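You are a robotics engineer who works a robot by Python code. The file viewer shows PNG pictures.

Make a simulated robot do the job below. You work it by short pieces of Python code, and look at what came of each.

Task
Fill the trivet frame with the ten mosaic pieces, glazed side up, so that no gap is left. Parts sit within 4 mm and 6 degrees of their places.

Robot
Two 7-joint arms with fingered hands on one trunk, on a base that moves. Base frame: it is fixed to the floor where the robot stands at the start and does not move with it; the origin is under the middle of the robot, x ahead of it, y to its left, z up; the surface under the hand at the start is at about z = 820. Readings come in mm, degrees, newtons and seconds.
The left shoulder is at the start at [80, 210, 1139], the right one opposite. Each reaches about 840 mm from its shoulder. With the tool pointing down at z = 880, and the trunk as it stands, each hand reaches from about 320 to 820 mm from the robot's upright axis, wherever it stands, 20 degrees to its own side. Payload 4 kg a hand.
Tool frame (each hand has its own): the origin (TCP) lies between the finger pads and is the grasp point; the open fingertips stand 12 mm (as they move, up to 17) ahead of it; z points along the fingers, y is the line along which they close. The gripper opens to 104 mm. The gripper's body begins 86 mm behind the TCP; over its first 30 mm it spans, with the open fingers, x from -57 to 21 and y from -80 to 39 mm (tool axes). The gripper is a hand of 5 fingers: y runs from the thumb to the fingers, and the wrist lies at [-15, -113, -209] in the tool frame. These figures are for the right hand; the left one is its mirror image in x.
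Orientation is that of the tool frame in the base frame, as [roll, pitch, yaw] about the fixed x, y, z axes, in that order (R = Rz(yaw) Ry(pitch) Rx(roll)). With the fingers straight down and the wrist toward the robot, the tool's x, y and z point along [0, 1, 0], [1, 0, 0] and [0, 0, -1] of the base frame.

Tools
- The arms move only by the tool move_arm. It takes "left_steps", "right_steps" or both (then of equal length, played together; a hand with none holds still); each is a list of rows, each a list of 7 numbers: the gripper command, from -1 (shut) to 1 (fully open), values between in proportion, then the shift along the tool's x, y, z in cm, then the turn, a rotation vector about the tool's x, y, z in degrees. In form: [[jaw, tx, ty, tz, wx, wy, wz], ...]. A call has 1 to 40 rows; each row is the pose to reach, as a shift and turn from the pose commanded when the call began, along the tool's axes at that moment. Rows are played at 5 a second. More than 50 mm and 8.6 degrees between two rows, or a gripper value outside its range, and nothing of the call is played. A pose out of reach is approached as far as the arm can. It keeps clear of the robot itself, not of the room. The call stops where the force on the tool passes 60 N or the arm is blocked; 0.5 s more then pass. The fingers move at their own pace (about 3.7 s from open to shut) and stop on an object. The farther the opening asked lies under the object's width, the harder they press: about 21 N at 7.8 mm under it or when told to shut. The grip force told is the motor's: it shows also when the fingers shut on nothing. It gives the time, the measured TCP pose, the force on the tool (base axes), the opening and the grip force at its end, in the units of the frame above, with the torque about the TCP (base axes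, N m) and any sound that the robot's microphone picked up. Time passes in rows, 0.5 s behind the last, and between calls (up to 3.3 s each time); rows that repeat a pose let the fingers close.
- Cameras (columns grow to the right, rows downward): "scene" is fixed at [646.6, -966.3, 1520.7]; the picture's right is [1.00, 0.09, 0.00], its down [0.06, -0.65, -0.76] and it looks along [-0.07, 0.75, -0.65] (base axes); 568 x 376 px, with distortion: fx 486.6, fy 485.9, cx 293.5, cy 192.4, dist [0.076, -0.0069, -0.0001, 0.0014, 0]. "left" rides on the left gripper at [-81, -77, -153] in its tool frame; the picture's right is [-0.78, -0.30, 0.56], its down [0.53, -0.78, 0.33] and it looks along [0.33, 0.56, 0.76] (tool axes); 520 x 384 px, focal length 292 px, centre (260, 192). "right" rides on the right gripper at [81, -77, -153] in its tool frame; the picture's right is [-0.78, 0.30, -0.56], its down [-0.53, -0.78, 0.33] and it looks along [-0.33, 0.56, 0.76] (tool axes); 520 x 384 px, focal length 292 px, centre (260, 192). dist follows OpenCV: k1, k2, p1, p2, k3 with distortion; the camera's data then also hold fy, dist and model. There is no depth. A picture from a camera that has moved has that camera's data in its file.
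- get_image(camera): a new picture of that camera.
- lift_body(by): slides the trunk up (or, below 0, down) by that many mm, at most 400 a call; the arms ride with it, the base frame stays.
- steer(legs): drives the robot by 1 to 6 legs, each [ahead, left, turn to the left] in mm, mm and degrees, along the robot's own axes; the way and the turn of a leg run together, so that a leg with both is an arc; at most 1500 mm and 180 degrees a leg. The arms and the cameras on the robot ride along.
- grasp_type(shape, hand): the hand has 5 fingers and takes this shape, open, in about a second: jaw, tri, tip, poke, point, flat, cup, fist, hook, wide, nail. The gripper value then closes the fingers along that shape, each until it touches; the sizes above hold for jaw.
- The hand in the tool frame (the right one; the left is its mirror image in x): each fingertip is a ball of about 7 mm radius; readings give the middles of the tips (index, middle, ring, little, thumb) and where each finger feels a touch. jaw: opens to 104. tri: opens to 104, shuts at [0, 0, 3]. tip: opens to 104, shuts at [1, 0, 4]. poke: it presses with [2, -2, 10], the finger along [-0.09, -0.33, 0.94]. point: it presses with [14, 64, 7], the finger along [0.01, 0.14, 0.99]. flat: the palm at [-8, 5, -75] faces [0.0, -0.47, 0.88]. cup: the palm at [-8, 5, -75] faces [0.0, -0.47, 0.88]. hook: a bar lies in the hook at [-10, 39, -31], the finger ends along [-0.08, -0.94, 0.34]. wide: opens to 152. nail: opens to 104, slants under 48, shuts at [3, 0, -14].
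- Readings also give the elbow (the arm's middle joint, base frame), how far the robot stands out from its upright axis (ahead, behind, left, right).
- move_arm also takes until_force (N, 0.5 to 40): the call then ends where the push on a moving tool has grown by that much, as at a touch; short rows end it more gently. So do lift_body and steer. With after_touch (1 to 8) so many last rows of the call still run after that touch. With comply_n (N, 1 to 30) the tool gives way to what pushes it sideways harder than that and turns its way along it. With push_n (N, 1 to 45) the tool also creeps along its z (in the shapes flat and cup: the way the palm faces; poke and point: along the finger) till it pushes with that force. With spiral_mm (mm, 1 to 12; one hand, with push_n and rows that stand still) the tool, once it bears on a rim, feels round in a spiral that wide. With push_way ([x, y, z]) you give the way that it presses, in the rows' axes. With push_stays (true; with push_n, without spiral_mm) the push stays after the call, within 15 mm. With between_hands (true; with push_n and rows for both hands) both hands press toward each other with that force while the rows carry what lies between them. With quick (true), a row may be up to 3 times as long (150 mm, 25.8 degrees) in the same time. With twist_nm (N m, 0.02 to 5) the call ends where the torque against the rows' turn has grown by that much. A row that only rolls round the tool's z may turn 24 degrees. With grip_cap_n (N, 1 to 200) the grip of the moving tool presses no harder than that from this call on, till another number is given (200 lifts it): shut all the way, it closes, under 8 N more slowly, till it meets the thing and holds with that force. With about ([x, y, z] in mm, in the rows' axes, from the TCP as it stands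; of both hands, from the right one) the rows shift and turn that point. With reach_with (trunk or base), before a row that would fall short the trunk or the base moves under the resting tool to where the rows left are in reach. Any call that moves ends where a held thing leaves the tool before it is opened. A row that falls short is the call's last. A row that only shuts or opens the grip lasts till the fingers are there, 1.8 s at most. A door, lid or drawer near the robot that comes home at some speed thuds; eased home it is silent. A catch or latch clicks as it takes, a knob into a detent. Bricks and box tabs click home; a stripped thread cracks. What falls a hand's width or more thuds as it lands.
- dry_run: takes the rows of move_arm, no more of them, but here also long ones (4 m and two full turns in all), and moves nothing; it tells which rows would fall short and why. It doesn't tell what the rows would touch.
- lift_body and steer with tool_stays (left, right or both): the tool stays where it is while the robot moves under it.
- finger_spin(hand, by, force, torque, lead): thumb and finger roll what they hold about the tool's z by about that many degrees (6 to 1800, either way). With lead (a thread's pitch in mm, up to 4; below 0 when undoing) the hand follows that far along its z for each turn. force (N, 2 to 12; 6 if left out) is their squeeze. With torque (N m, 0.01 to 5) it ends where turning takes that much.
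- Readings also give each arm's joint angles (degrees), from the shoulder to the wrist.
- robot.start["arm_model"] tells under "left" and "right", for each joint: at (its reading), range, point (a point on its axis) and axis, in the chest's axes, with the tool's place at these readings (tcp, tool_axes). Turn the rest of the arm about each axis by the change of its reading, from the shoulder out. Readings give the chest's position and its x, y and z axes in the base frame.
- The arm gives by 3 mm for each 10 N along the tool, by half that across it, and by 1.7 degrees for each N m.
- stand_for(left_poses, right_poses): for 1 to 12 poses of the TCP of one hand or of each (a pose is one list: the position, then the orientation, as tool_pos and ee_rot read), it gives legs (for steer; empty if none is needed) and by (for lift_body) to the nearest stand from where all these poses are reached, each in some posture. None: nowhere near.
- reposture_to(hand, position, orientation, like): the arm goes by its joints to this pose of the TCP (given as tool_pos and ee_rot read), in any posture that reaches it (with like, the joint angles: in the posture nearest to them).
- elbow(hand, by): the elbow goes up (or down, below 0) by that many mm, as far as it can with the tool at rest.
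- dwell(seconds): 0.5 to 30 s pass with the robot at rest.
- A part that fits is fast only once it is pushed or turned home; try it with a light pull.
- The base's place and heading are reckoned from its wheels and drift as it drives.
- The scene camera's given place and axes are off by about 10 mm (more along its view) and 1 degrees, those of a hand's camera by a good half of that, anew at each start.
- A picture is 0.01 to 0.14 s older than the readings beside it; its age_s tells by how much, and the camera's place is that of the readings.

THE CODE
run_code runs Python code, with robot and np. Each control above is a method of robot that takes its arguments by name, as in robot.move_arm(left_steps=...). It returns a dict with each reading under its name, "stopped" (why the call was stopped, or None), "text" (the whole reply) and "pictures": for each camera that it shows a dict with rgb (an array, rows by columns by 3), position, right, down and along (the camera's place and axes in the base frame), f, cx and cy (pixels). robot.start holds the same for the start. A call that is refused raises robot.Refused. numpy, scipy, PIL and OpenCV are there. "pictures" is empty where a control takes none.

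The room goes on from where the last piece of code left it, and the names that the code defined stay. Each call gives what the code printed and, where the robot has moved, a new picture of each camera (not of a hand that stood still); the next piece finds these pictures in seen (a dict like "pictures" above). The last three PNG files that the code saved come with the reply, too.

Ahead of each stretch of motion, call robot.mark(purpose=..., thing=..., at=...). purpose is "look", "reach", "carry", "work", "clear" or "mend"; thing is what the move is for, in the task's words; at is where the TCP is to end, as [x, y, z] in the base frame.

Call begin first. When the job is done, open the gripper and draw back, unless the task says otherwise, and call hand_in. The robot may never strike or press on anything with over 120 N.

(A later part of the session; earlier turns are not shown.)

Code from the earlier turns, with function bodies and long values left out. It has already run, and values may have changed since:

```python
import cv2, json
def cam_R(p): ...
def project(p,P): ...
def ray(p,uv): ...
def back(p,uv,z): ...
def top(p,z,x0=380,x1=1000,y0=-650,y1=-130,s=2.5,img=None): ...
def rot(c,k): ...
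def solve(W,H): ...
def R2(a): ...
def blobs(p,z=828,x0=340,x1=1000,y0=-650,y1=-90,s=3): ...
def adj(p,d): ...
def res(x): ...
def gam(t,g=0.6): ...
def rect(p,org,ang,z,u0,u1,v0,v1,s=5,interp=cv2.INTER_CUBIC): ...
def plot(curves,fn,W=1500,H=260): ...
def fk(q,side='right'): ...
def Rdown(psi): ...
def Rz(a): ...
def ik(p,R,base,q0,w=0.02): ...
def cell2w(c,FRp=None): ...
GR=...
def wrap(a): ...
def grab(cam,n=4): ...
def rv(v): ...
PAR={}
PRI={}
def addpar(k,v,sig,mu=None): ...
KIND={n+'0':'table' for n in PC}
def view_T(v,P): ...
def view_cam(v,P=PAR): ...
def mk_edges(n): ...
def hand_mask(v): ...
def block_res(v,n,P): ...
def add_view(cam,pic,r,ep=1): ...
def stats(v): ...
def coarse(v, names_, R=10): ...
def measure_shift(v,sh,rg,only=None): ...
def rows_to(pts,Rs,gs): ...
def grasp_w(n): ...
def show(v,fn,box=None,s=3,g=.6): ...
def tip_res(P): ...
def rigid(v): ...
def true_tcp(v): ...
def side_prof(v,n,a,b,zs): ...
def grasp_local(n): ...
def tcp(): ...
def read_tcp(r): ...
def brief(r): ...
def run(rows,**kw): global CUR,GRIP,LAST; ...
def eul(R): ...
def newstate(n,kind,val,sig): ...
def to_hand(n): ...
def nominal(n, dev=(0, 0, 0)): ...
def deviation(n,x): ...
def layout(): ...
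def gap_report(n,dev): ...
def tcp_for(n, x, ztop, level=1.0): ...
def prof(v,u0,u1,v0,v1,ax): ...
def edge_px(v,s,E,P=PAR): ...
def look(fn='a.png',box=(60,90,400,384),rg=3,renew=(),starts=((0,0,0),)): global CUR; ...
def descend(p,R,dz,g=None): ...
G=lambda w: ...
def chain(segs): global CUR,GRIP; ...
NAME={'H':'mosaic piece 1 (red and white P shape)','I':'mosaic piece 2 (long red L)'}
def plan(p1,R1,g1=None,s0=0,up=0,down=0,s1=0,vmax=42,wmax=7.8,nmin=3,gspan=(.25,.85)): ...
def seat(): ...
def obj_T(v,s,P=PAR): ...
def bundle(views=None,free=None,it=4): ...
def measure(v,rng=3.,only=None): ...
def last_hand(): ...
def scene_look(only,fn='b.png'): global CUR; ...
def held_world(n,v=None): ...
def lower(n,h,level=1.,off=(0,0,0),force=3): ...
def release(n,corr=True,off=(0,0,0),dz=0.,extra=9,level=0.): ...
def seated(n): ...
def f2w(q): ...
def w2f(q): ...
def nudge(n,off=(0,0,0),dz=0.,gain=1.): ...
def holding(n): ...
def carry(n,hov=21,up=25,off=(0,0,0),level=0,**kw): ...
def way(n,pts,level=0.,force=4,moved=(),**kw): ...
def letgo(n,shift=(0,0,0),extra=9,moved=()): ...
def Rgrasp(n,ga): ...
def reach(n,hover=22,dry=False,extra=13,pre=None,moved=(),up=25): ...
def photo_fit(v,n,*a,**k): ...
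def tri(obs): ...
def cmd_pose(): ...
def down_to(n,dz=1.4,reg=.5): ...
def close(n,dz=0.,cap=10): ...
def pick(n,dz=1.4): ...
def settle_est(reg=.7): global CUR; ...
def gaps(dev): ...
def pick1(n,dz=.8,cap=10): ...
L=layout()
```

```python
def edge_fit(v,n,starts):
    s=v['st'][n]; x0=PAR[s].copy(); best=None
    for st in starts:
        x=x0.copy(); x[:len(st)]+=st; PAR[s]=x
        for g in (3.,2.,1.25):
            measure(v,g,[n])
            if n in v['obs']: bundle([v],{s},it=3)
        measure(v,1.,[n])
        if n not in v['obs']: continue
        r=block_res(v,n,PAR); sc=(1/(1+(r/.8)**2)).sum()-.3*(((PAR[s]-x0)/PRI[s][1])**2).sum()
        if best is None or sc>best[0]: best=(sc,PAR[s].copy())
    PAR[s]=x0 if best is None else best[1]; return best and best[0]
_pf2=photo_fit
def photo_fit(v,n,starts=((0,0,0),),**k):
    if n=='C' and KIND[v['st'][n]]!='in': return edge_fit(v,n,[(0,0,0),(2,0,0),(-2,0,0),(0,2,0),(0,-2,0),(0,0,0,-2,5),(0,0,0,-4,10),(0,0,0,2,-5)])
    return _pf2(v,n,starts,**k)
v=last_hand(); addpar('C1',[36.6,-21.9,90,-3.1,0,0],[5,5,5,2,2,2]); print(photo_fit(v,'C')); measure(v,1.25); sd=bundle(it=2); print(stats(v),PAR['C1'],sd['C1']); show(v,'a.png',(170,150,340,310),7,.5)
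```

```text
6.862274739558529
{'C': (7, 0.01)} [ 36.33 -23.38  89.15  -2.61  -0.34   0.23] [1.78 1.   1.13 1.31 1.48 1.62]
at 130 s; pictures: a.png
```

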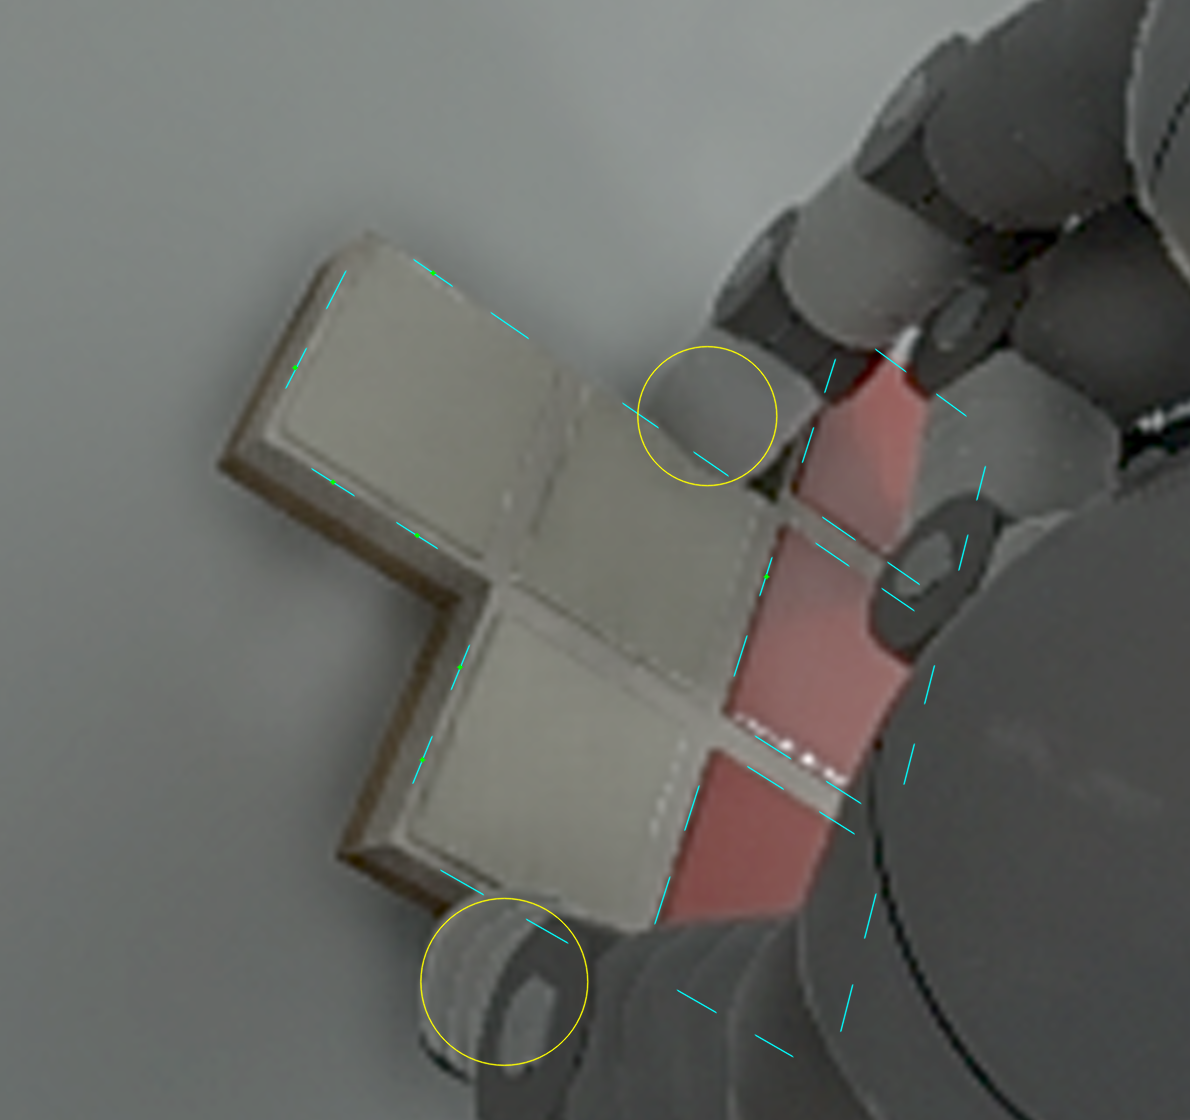

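```python
POLYC=(np.array([(780,500),(825,410),(880,365),(915,400),(900,520),(862,590),(862,630),(895,675),(800,895),(640,925),(600,900),(720,520)])/7+[170,150]-.5).round().astype(np.int32)
v=last_hand(); cv2.fillPoly(v['mask'],[POLYC],0)
for g in (2,1.5,1.25): measure(v,g); sd=bundle([v],{'C1'},it=3)
print(stats(v),PAR['C1'],sd['C1']); print(block_res(v,'C',PAR)); show(v,'a.png',(170,150,340,310),7,.5)
```

```text
{'C': (11, 0.04)} [ 35.83 -22.8   89.38  -2.04  -0.02   1.02] [0.64 0.72 0.53 0.91 0.8  0.81]
[ 0.38  0.17  0.97 -0.51 -0.15  0.41  0.54 -0.05 -0.06 -0.05  0.04]
at 130 s; pictures: a.png
```

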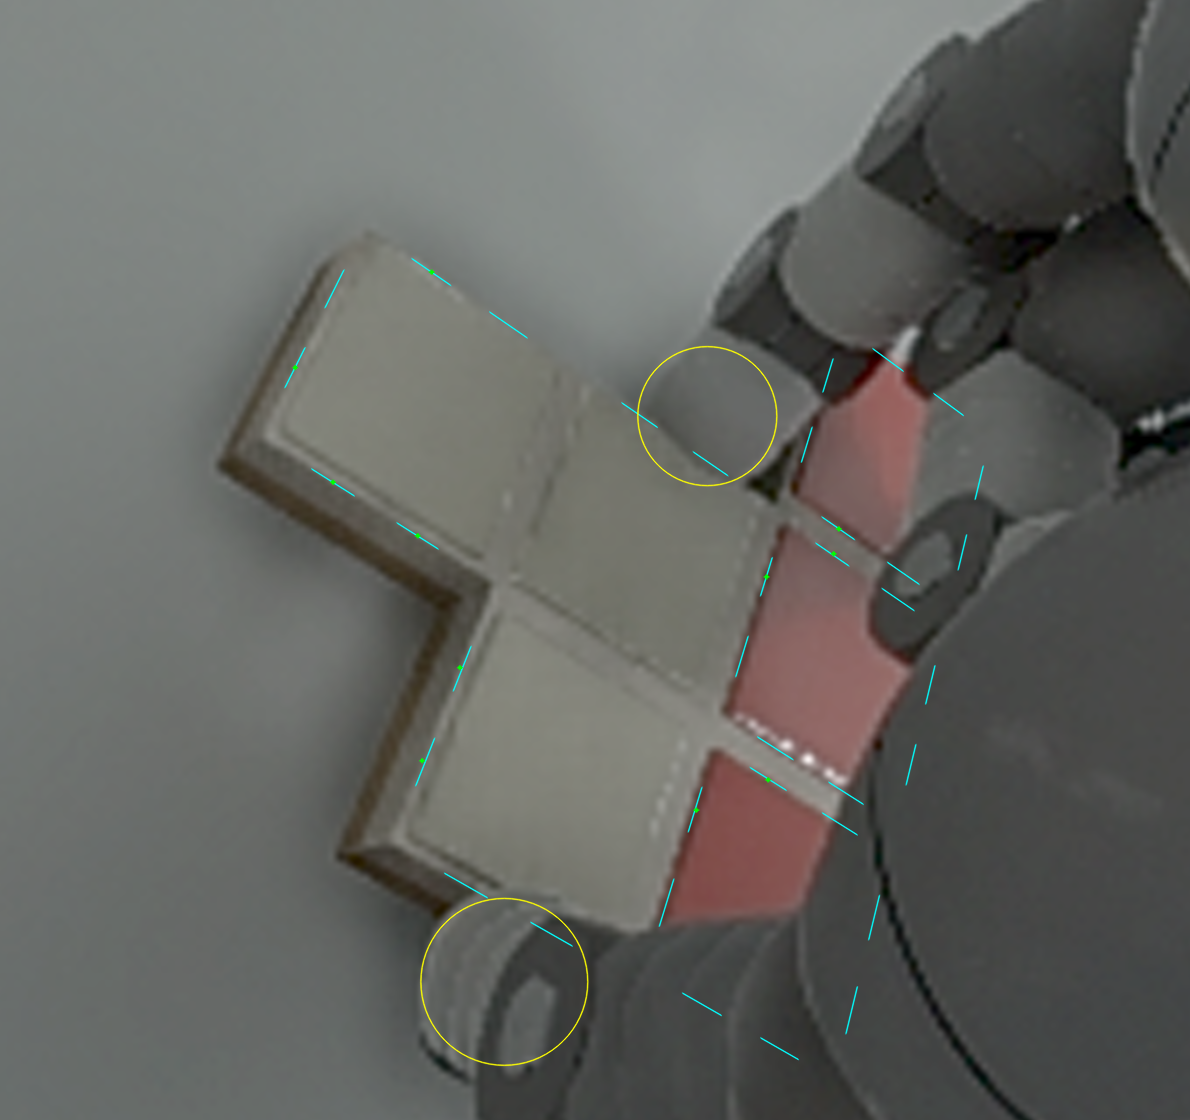

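```python
_hm=hand_mask
def hand_mask(v):
    m=_hm(v)
    if v['cam']=='right' and KIND[v['st']['C']]=='hand': cv2.fillPoly(m,[POLYC],0)
    return m
settle_est(1.); x=carry('C',hov=20)
```

```text
servo error [ 1.47 -0.37  1.59]
14 [ 697.32 -305.59  862.18] [ 0.    0.   -3.81] every row is in reach
t 133.7 stop: None pos [698.0, -304.0, 861.3] rot [-179.6, 0.1, 86.4] F [0.7, -0.4, -0.1] w 42.4 grip 9.5 tips [-0.7, 27.0, 4.6] [-1.0, -30.8, 2.8] elb [286.5, -274.6, 1048.6] q [26.1, 8.1, 11.7, 82.7, 1.2, -54.0, -4.9]
    right_touch [[-0.8, 22.8, 3.7], None, None, None, [-1.6, -26.2, 3.8]]
v96 {'B': (38, 0.13), 'D': (26, 0.06), 'E': (38, 0.12), 'F': (22, 0.07), 'G': (23, 0.1), 'H': (24, 0.05), 'J': (6, 0.09), 'FR': (18, 0.05), 'C': (13, 0.02)} d [-0.18  0.6  -0.14 -0.01  0.04  0.05]
   tcp [ 697.86 -303.53  860.98] [-0.08  0.39 -3.51] vs expected [ 0.54  2.06 -1.21] [-0.08  0.39  0.3 ]
   C2 hand [ 34.78 -21.9   89.57  -0.99   0.73   1.06] sd [1.04 0.94 0.68 1.42 1.01 1.08]
v97 scene {'C': (20, 0.12)}
   C2 [ 36.   -22.71  90.27  -2.59   1.9   -0.08] sd [0.19 0.32 0.4  0.5  0.68 0.46]
   C dev [0.86 2.13 0.89] aim [ 0.51  0.39 -0.27] height over seat 18.22 tilt [1.82 0.32] gaps {'#+x': -0.22, 'F+y': -0.29, '#-y': 2.7, 'D-x': 0.62, 'D+y': -0.36, 'F+x': 1.12, 'B+y': 1.15}
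at 134 s; pictures: scene, right, a.png, b.png
```

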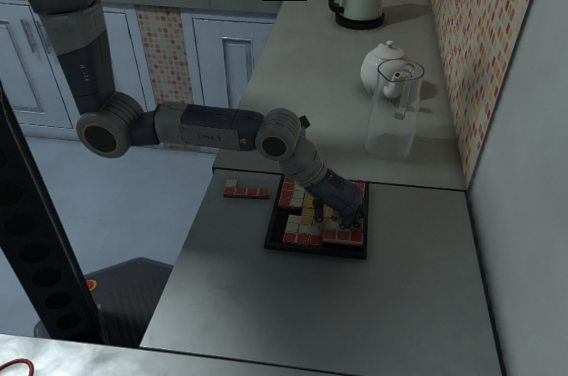

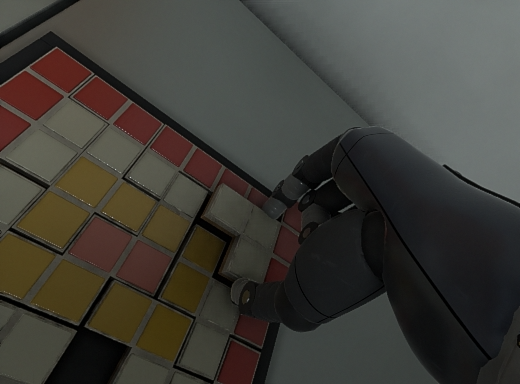

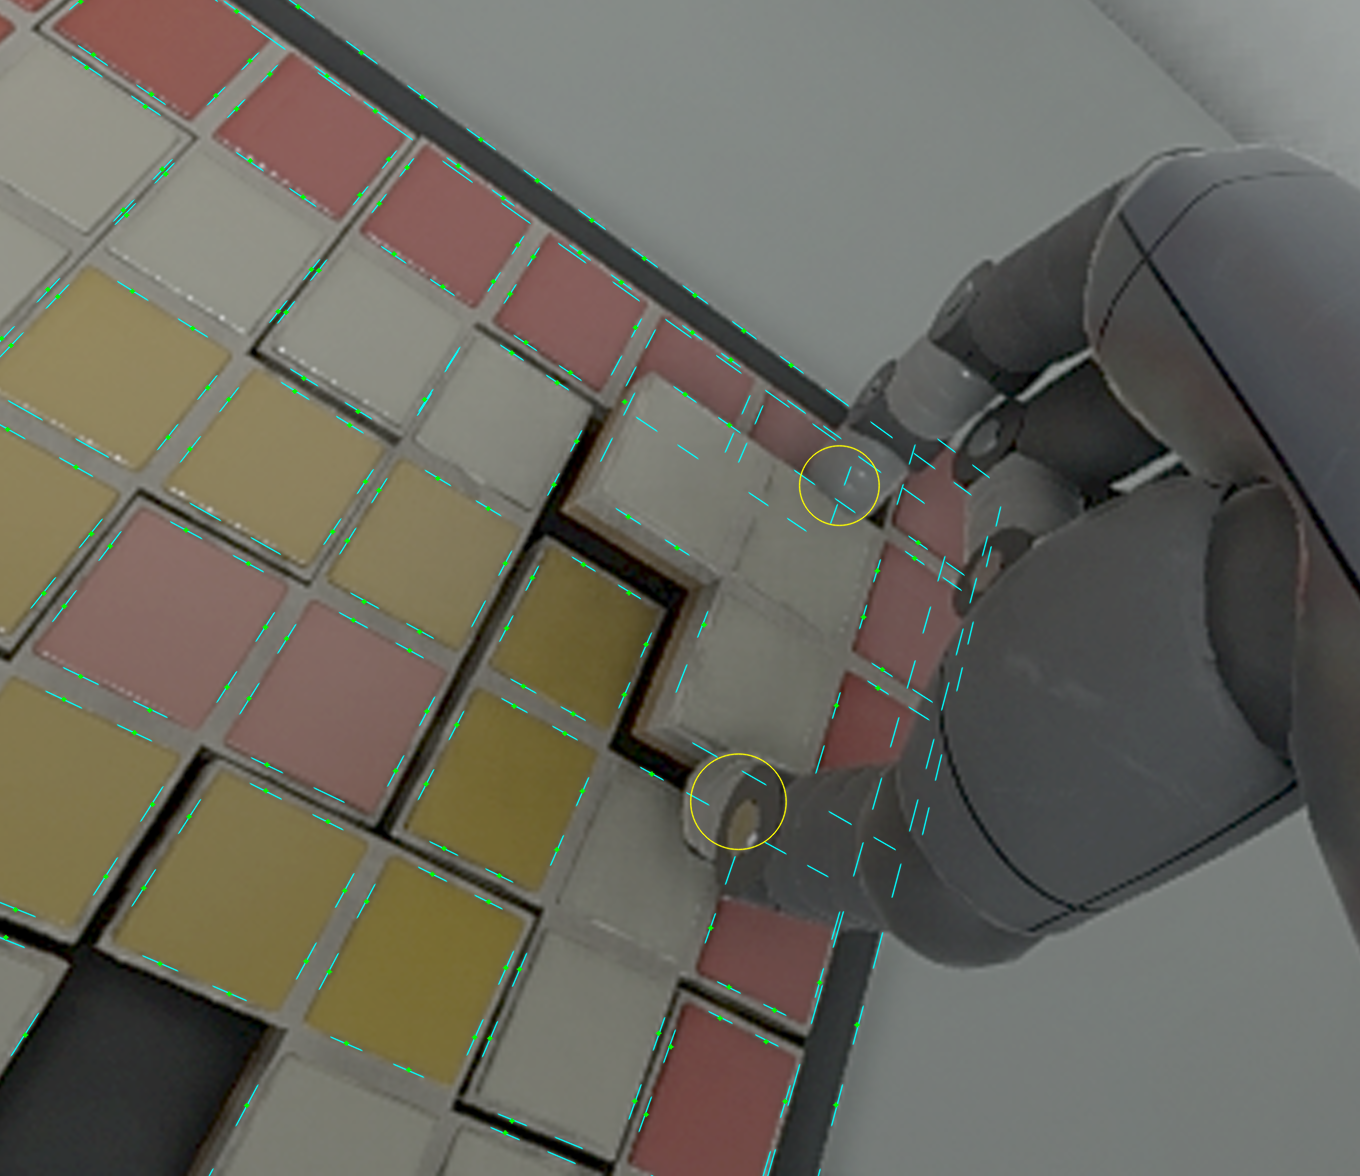

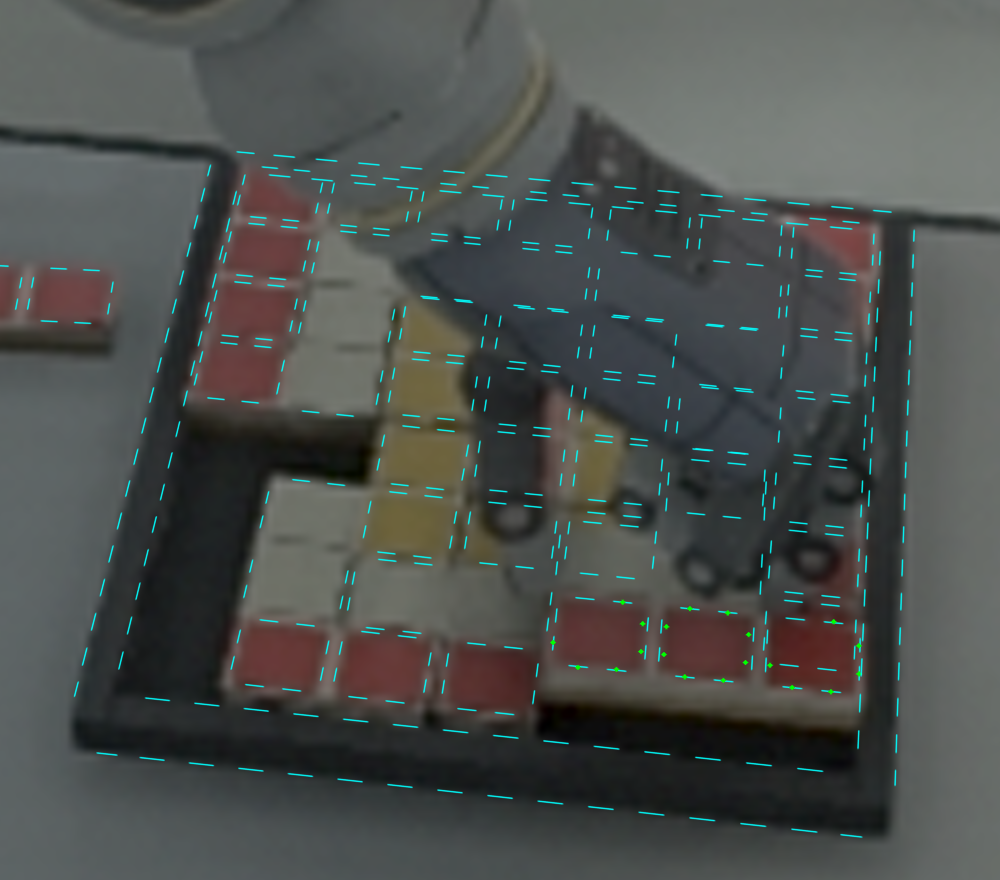

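```python
settle_est(.6); x=way('C',[(0.55,0.5,-0.25,15),(0.55,0.5,-0.25,12.8),(0.55,0.5,-0.25,12.2)],level=0.,force=3)
```

```text
servo error [ 0.72  1.01 -0.19]
t 134.8 stop: None pos [697.5, -305.2, 856.0] rot [179.9, 0.1, 85.3] F [-0.2, 0.6, -0.4] w 42.4 grip 10.0 tips [-0.7, 27.0, 4.6] [-1.0, -30.8, 2.8] elb [279.1, -270.7, 1050.8] q [25.8, 7.5, 11.7, 82.0, 0.5, -52.1, -3.4]
    right_touch [[-1.9, 22.8, 4.0], None, None, None, [-0.9, -25.6, 4.1]]
v98 {'B': (38, 0.1), 'D': (20, 0.05), 'E': (36, 0.11), 'F': (26, 0.07), 'G': (20, 0.08), 'H': (21, 0.08), 'J': (6, 0.09), 'FR': (18, 0.04), 'C': (12, 0.01)} d [-0.17  0.25 -0.48  0.02 -0.01  0.05]
   tcp [ 696.91 -304.16  854.42] [ 0.01 -0.07 -4.58] vs expected [-0.63  0.86 -0.5 ] [ 0.01 -0.07  0.08]
   C3 hand [ 35.51 -22.54  89.8   -1.93   1.12   0.38] sd [1.18 1.07 0.68 1.61 1.02 1.2 ]
v99 scene {'C': (17, 0.11)}
   C3 [ 36.12 -22.76  90.37  -2.57   1.91  -0.4 ] sd [0.2  0.36 0.44 0.51 0.75 0.46]
   C dev [-0.04  1.23 -0.06] aim [ 0.5   0.39 -0.27] height over seat 11.55 tilt [ 1.91 -0.49] gaps {'#+x': 1.14, 'F+y': 1.3, '#-y': 2.27, 'D-x': 0.34, 'D+y': 0.34, 'F+x': 2.04, 'B+y': 2.13}
at 135 s; pictures: scene, right, a.png, b.png
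```

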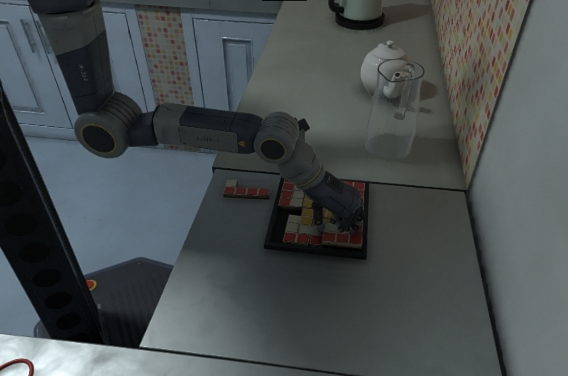

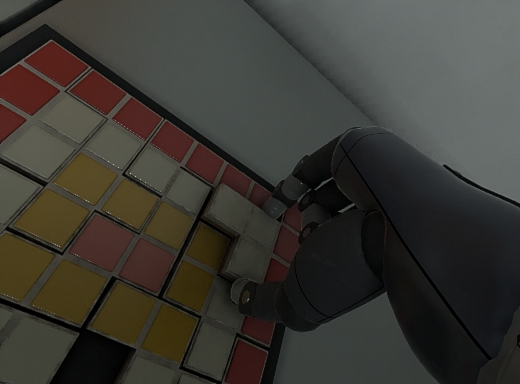

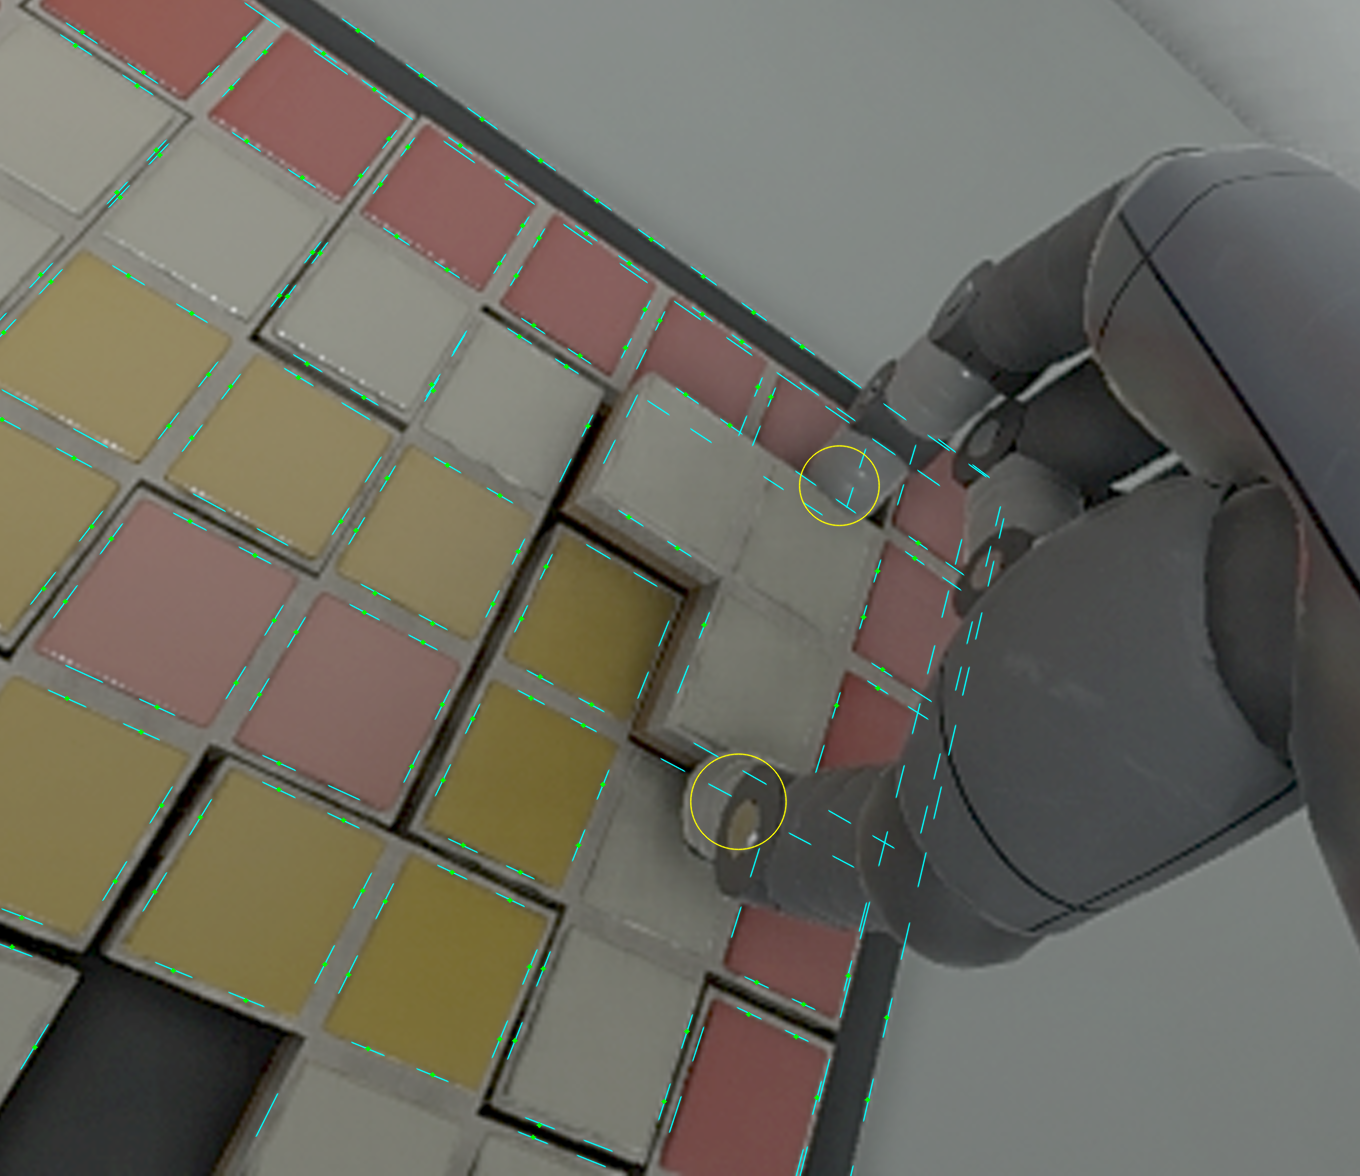

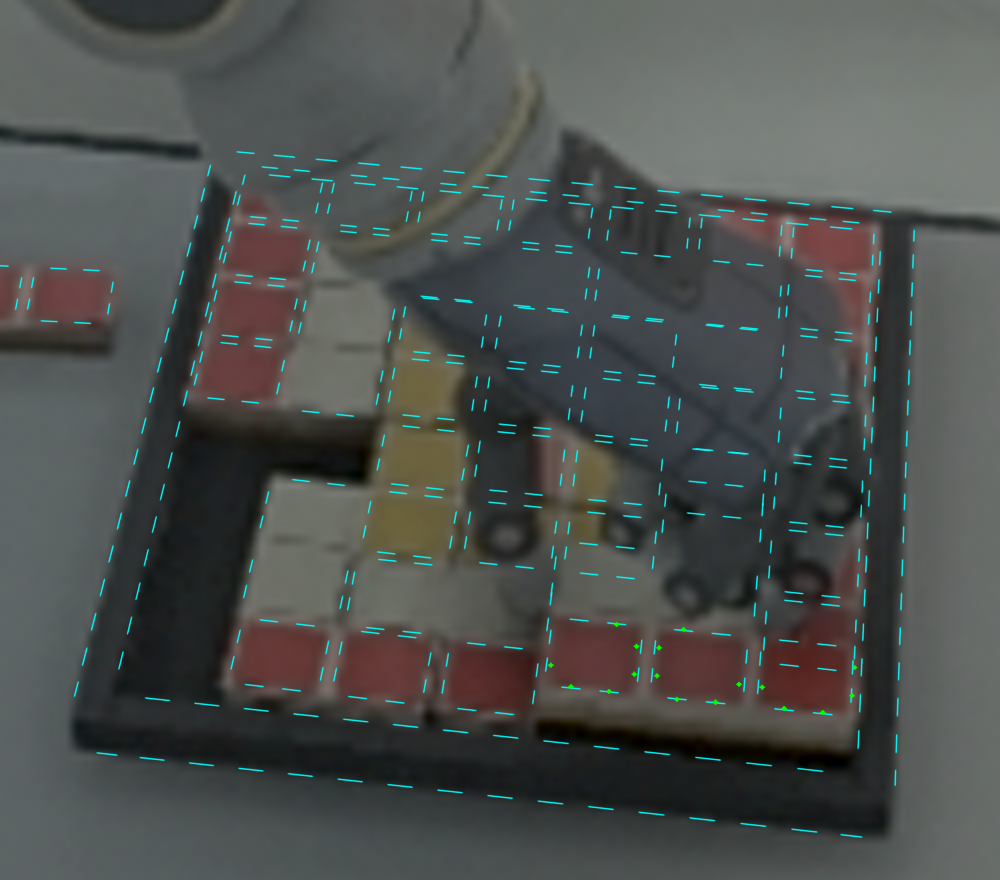

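```python
settle_est(.25); x=way('C',[(0.6,0.45,-0.15,11.3),(0.6,0.45,-0.15,9.9)],force=None)
```

```text
servo error [-0.18  1.44 -0.78]
t 135.5 stop: None pos [696.8, -304.3, 855.0] rot [179.9, 0.1, 85.4] F [0.3, 0.0, -1.1] w 42.4 grip 9.6 tips [-0.7, 27.0, 4.6] [-1.0, -30.8, 2.8] elb [285.6, -271.5, 1047.4] q [25.9, 7.7, 11.7, 81.6, 0.6, -52.0, -3.6]
    right_touch [[-1.1, 22.6, 4.2], None, None, None, [-1.0, -26.6, 3.2]]
v100 {'B': (37, 0.13), 'D': (23, 0.06), 'E': (36, 0.11), 'F': (26, 0.1), 'G': (18, 0.09), 'H': (20, 0.08), 'J': (6, 0.08), 'FR': (16, 0.04), 'C': (14, 0.04)} d [ 0.26  0.09 -0.55  0.05 -0.01  0.03]
   tcp [ 698.06 -304.72  853.57] [ 0.   -0.06 -4.56] vs expected [0.55 0.24 0.79] [ 0.   -0.06  0.11]
   C4 hand [ 35.82 -22.73  90.02  -2.33   1.49   0.01] sd [0.57 0.68 0.59 0.9  0.89 0.76]
v101 scene {'C': (19, 0.11)}
   C4 [ 36.   -22.59  90.42  -2.48   2.08  -0.24] sd [0.19 0.33 0.41 0.5  0.68 0.45]
   C dev [1.02 0.9  0.01] aim [ 0.49  0.4  -0.27] height over seat 10.91 tilt [ 2.08 -0.31] gaps {'#+x': 0.07, 'F+y': 1.61, '#-y': 1.98, 'D-x': 1.44, 'D+y': 0.73, 'F+x': 1.04, 'B+y': 2.48}
at 136 s; pictures: scene, a.png, b.png
```

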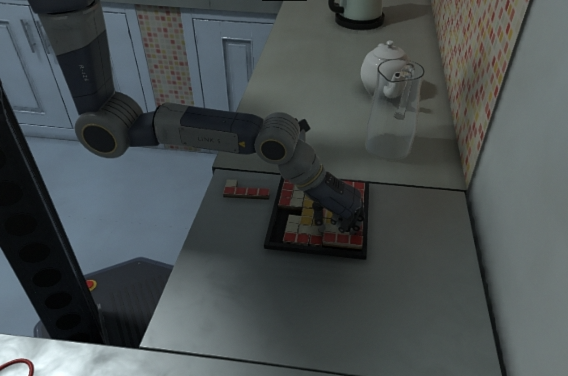

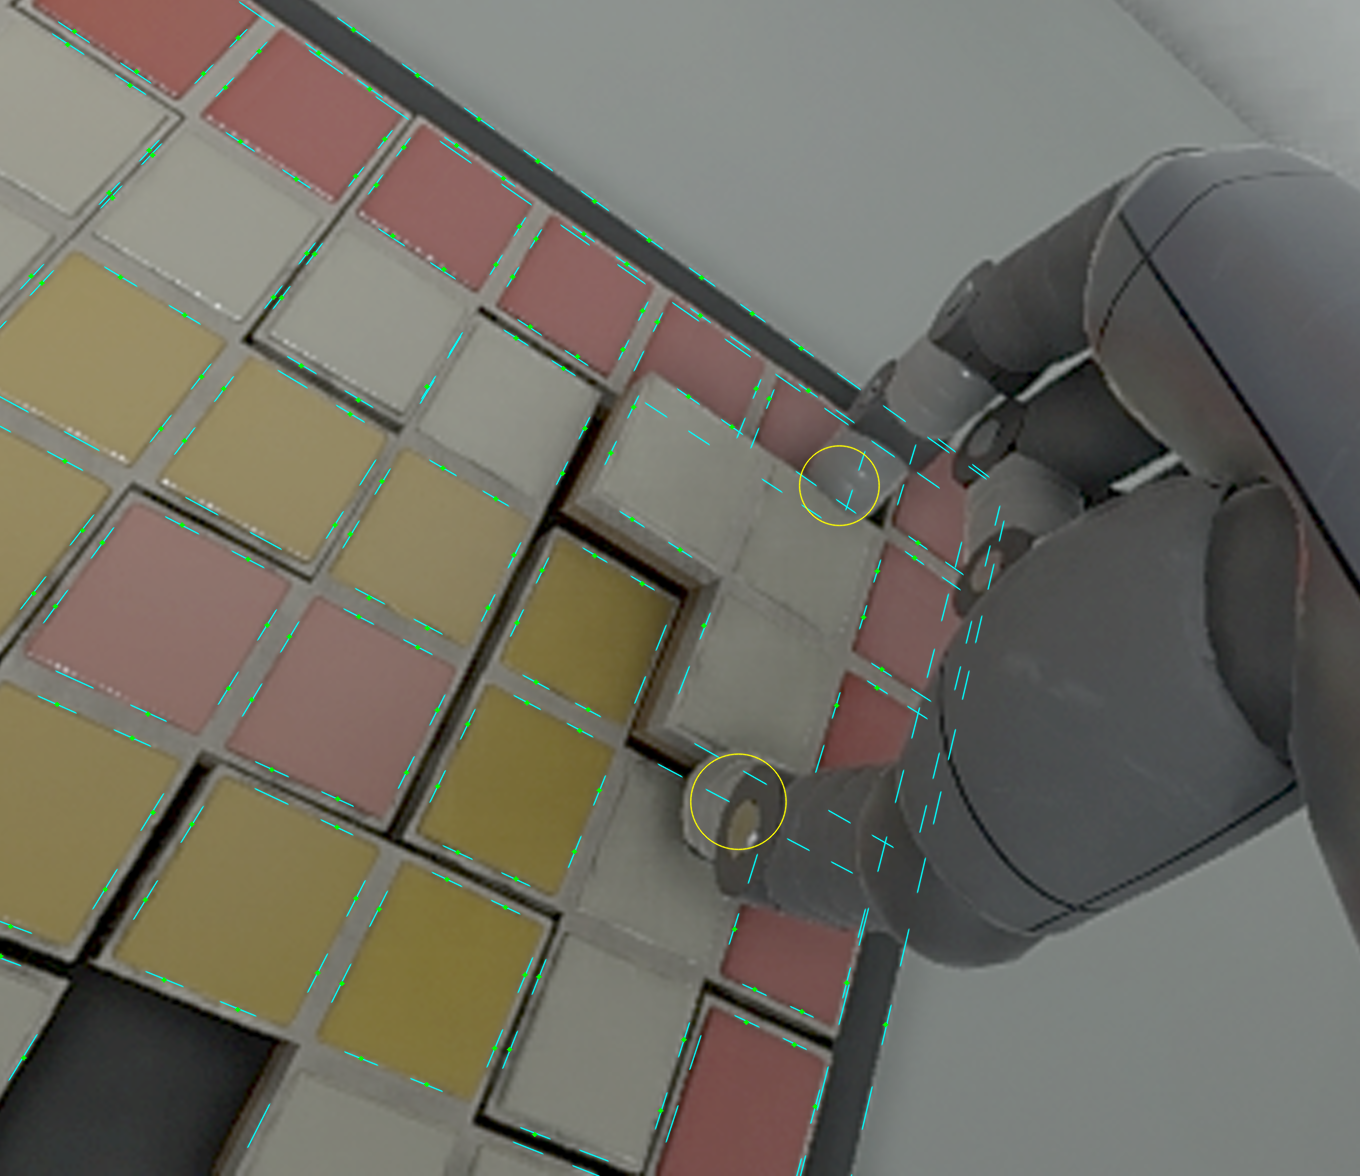

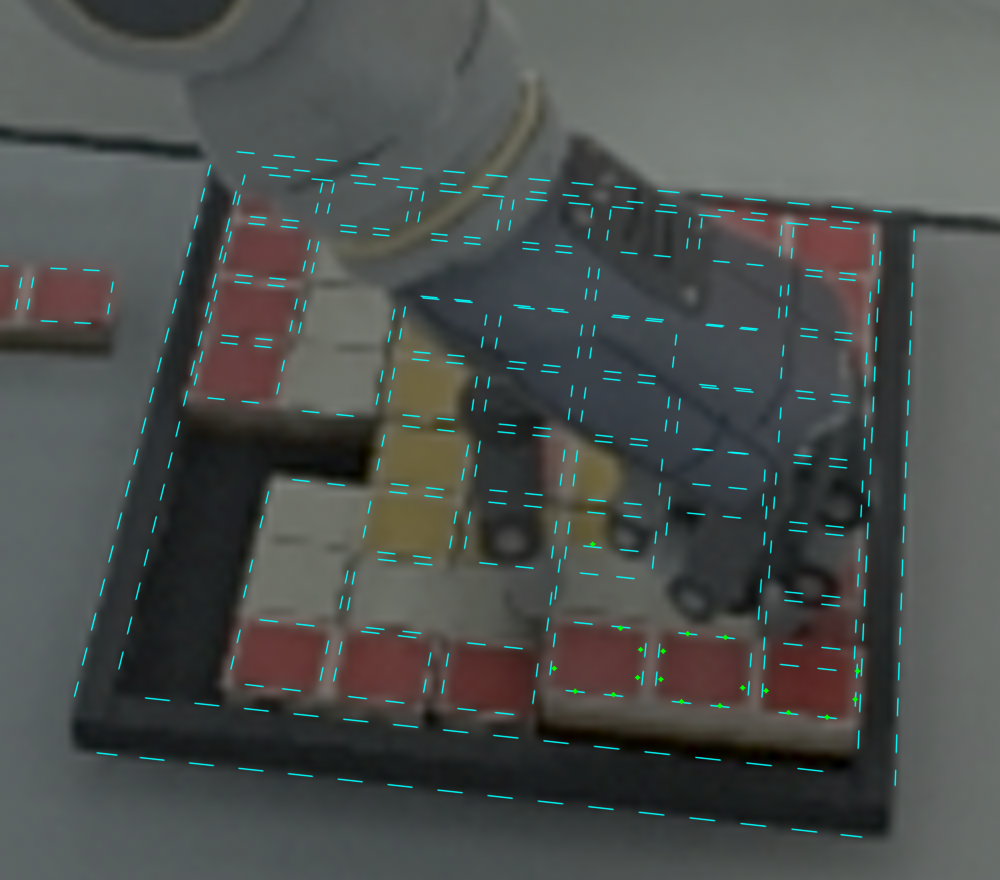

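```python
x=letgo('C',shift=(-0.45,0,-0.7),extra=7)
```

```text
C dev [1.02 0.9  0.01] aim [ 0.49  0.4  -0.27] height over seat 10.91 tilt [ 2.08 -0.31] gaps {'#+x': 0.07, 'F+y': 1.61, '#-y': 1.98, 'D-x': 1.44, 'D+y': 0.73, 'F+x': 1.04, 'B+y': 2.48}
t 137.2 stop: None pos [697.6, -305.1, 853.5] rot [179.9, 0.1, 85.3] F [0.1, 0.4, -1.0] w 56.8 grip 0.1 tips [-1.0, 35.6, 4.1] [-0.4, -35.7, 3.3] elb [283.9, -268.6, 1052.6] q [25.9, 7.6, 11.7, 81.4, 0.6, -51.7, -3.5]
v102 {'B': (38, 0.09), 'D': (25, 0.12), 'E': (37, 0.1), 'F': (34, 0.1), 'G': (20, 0.08), 'H': (20, 0.05), 'J': (6, 0.08), 'FR': (18, 0.02), 'C': (15, 0.02)} d [-0.1  -0.3  -0.13  0.02  0.04  0.04]
   tcp [ 697.48 -304.71  852.37] [-0.01 -0.08 -4.58] vs expected [-0.14 -0.02 -0.5 ] [-0.01 -0.02 -0.03]
   C5 free [ 731.68 -329.81   86.58  840.74   -0.53    0.45] sd [0.97 1.23 0.8  1.55 1.41 1.85]
v103 scene {'C': (23, 0.12)}
   C5 [ 731.95 -329.85   86.88  840.49   -0.2     0.16] sd [0.27 0.37 0.56 0.57 0.94 0.69]
   C dev [0.49 0.61 1.02] aim [0.49 0.61 1.02] height over seat -0.16 tilt [-0.21  0.14] gaps {'#+x': 0.09, 'F+y': 1.18, '#-y': 1.12, 'D-x': 0.23, 'D+y': 1.23, 'F+x': 1.5, 'B+y': 2.64}
at 137 s; pictures: scene, right, a.png, b.png
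```

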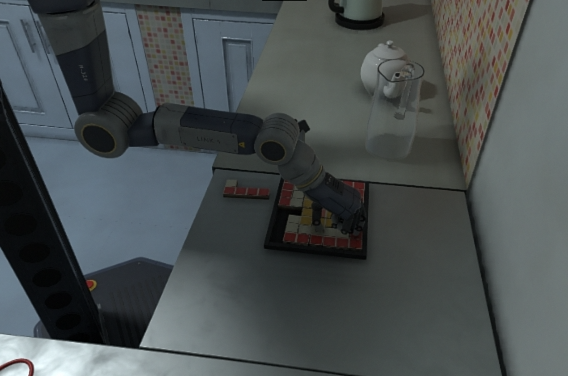

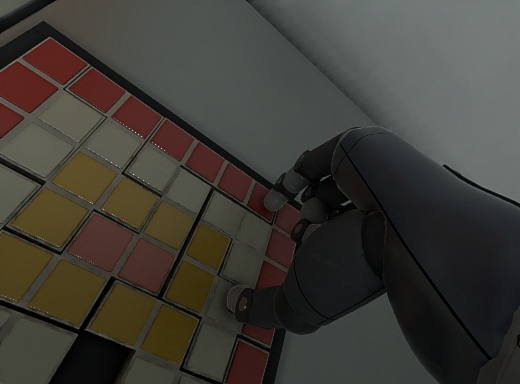

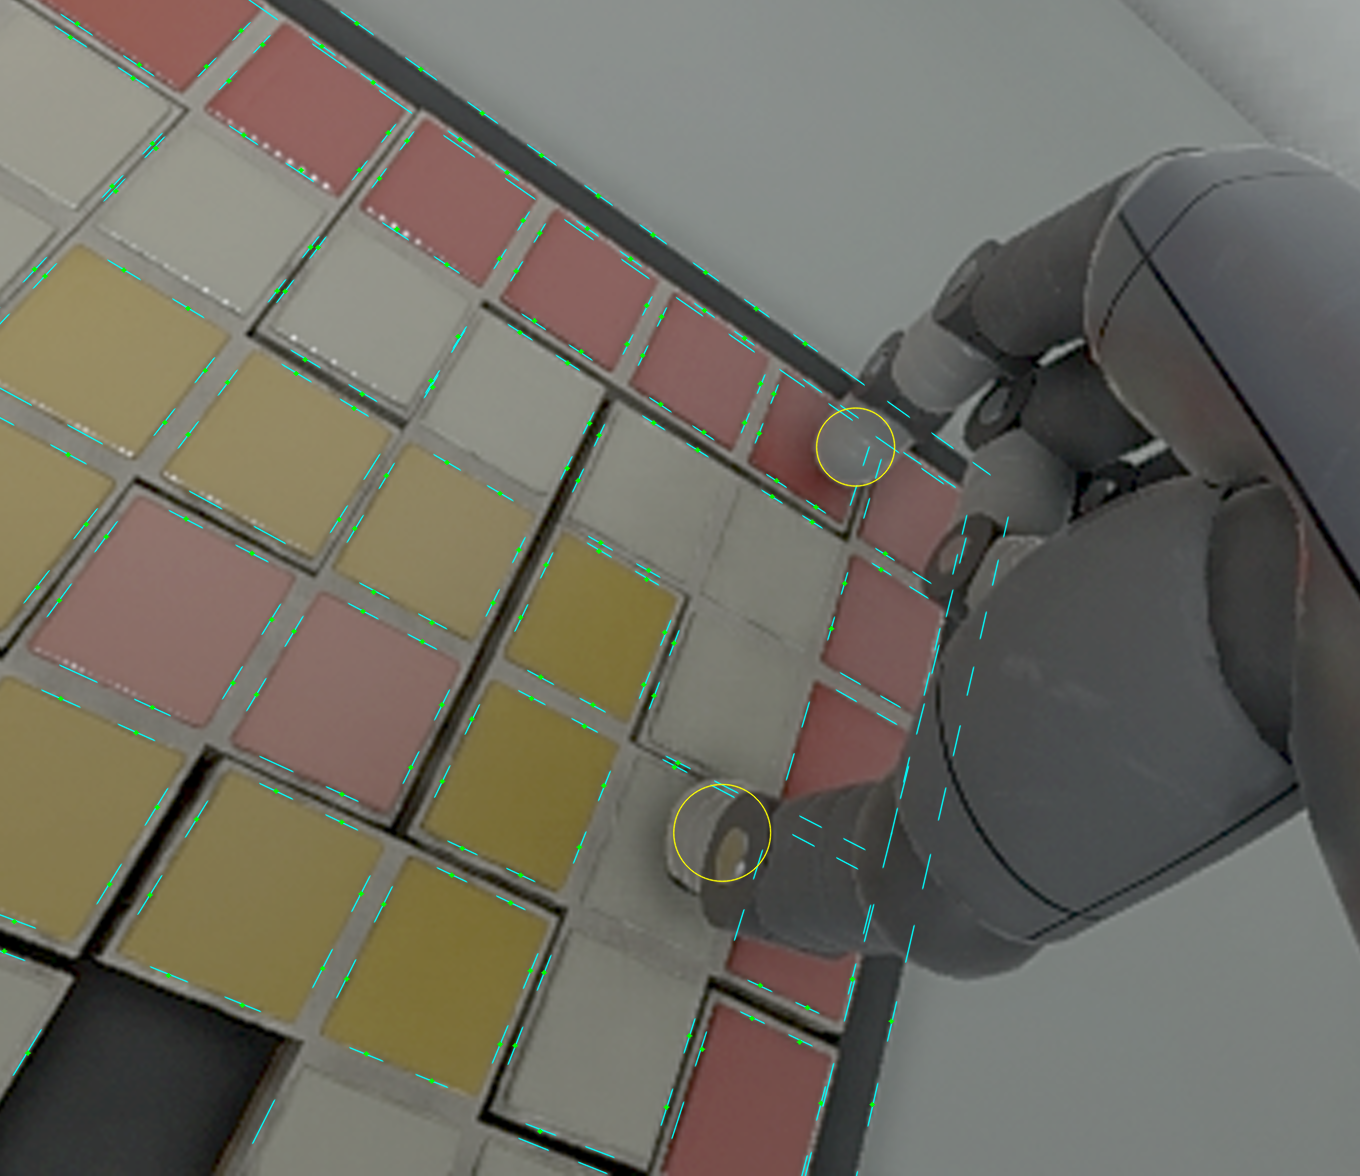

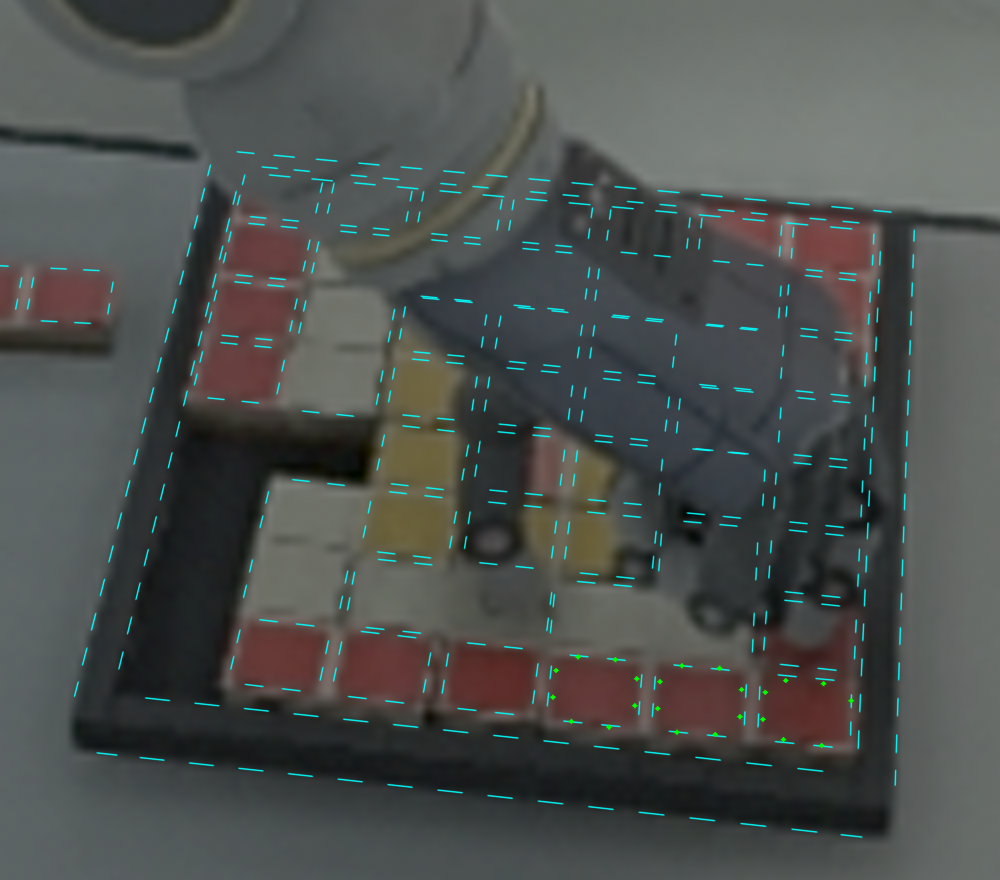

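```python
seated('C'); L=layout(); print(L['A'],gap_report('A',L)); print(NAME['A'], GR['A'])
reach('A',dry=True)
print({k:(PAR[k].round(2).tolist()) for k in PAR if k in KIND and KIND[k]=='hand'})
print(GR)
```

```text
C dev [0.49 0.61 1.02] aim [0.49 0.61 1.02] height over seat -0.16 tilt [-0.21  0.14] gaps {'#+x': 0.09, 'F+y': 1.18, '#-y': 1.12, 'D-x': 0.23, 'D+y': 1.23, 'F+x': 1.5, 'B+y': 2.64}
{'B': [0.17, 2.05, 0.4], 'C': [0.4, 0.65, 1.14], 'D': [0.6, 0.53, 0.1], 'E': [0.44, 1.29, -0.41], 'F': [0.98, 1.44, -0.0], 'G': [-0.02, 0.68, -0.8], 'H': [0.84, 0.65, -0.03], 'I': [-0.97, 0.97, 0.03], 'J': [-0.73, 0.88, -0.05], 'A': [0.04, 0.87, -0.35]} {'#+x': 0.12, 'F+y': 1.05, '#-y': 1.08, 'D-x': 0.03, 'D+y': 1.21, 'F+x': 1.59, 'B+y': 2.57} [831.75   8.91  10.97  12.06  -0.56  25.2   -0.25]
[ 0.04  0.87 -0.35] {'J+y': 1.04, '#-x': 0.79, 'G+x': 0.73, '#-y': 1.92, 'G-y': 0.87}
mosaic piece 6 (red bar with a white tile, from the left) ((0, 1.8), 0, 1)
16 [ 492.06 -180.42] 89.97927230295096 every row is in reach
every row is in reach
right fingertips at the last pose, as now bent (base frame): [[492.0, -146.0, 852.0], [501.0, -185.0, 904.0], [517.0, -187.0, 913.0], [529.0, -189.0, 920.0], [492.0, -217.0, 853.0]]
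{'H1': [-12.95, -3.28, -0.37, -0.78, -0.37, -0.68], 'H2': [-15.03, -2.03, 0.01, 0.76, -18.33, 0.8], 'H3': [-14.92, -2.01, 0.01, 0.77, -18.94, 0.68], 'H4': [-15.12, -3.02, -0.27, -0.46, -5.51, -0.12], 'H5': [-15.06, -2.93, -0.56, -0.14, -0.65, -0.05], 'I1': [0.94, -26.45, 0.85, -0.16, -0.3, -0.51], 'I2': [0.26, -26.59, 0.25, -0.69, 1.03, 0.28], 'I3': [-0.07, -26.54, -0.02, -0.49, 1.03, 0.52], 'I4': [0.3, -26.65, 0.39, -0.72, 1.08, 0.45], 'J1': [-26.41, -42.82, 0.68, -1.48, 0.14, -1.29], 'J2': [-27.55, -42.27, -0.07, -0.08, -0.41, 0.59], 'J3': [-27.3, -42.36, 0.03, -0.13, -0.63, 0.24], 'J4': [-27.35, -42.37, 0.1, -0.01, -0.56, 0.47], 'B1': [-39.46, -29.99, 0.37, -0.13, -0.48, -0.43], 'B2': [-39.81, -30.54, 0.33, -0.28, 0.73, -0.07], 'B3': [-39.77, -30.52, 0.47, 0.4, -0.36, -0.42], 'B4': [-40.01, -30.48, 0.27, 0.33, -0.25, -0.27], 'E1': [-28.04, -28.2, -4.1, 1.12, -0.62, 3.64], 'E2': [-27.64, -28.53, -3.86, 1.05, -1.05, 4.49], 'E3': [-27.78, -28.45, -3.91, 1.16, -0.93, 4.58], 'E4': [-27.83, -28.49, -3.84, 1.1, -0.95, 4.56], 'E5': [-27.81, -28.47, -3.87, 1.39, -1.21, 4.55], 'F1': [-26.43, 29.95, -89.22, -0.22, -0.17, 0.84], 'F2': [-27.42, 30.13, -88.97, -0.17, -0.06, -0.5], 'F3': [-27.22, 29.99, -88.94, -0.62, -0.64, -0.7], 'F4': [-27.25, 29.66, -88.64, -0.79, -0.86, -0.38], 'G1': [23.94, -30.18, 90.66, -0.31, -0.07, 0.25], 'G2': [23.64, -30.22, 90.3, -0.41, -0.16, 0.93], 'G3': [24.07, -30.01, 90.9, -0.62, 0.05, 0.75], 'G4': [23.79, -30.36, 90.11, -0.45, -0.23, 0.63], 'D1': [-24.65, -25.07, 0.16, -1.37, 0.04, -0.01], 'D2': [-24.54, -25.58, 0.3, -2.45, 0.42, -0.45], 'D3': [-24.81, -25.34, 0.23, -1.95, 0.57, -0.13], 'D4': [-24.69, -25.45, 0.25, -2.13, 0.45, -0.18], 'C1': [35.83, -22.8, 89.38, -2.07, 0.0, 1.02], 'C2': [36.02, -22.69, 90.32, -2.6, 1.99, -0.12], 'C3': [36.13, -22.77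, 90.38, -2.59, 1.92, -0.4], 'C4': [36.0, -22.59, 90.42, -2.49, 2.09, -0.23]}
{'H': ((4.5, 6.12), 0, 2), 'I': ((1.0, 7), -90, 1), 'J': ((1.3, 5), 90, 3), 'E': ((4.78, 5), 96, 1), 'F': ((6, 2.8), 0, 1), 'C': ((4.5, 0.82), 0, 2), 'D': ((3, 1), -90, 3), 'G': ((1, 1.18), 0, 1), 'A': ((0, 1.8), 0, 1), 'B': ((3.167, 3.5), -90, 2)}
at 137 s; pictures: scene
```

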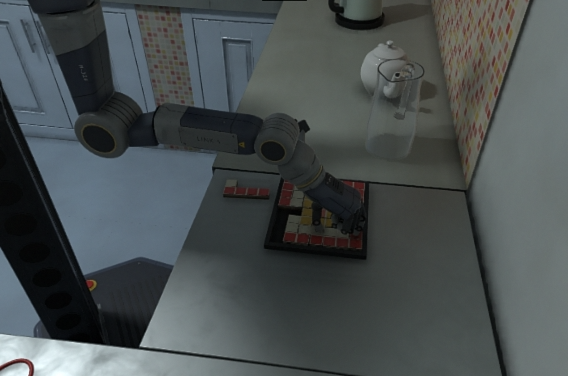

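```python
settle_est(1.); reach('A')
```

```text
servo error [0.8  0.93 0.03]
16 [ 492.06 -180.42] 89.97927230295096 every row is in reach
t 140.9 stop: None pos [493.9, -181.7, 857.8] rot [-179.8, -0.1, 179.7] F [1.8, 0.1, 0.3] w 37.4 grip 0.0 tips [-0.7, 25.7, 3.8] [0.1, -27.3, 3.2] elb [207.2, -282.9, 1053.7] q [22.4, -7.1, 10.3, 95.9, 38.1, -90.4, -92.5]
v104 {'A': (25, 0.06), 'B': (7, 0.04), 'I': (3, 0.23), 'J': (12, 0.03)} d [0.28 0.32 0.32 0.11 0.06 0.08]
   tcp [ 493.53 -180.75  857.21] [ 0.16  0.03 89.74] vs expected [ 1.47 -0.33  2.16] [ 0.16  0.03 -0.24]
(array([ 492.05, -180.44]), np.float64(89.98502483131972), 1)
at 141 s; pictures: scene, right, a.png
```

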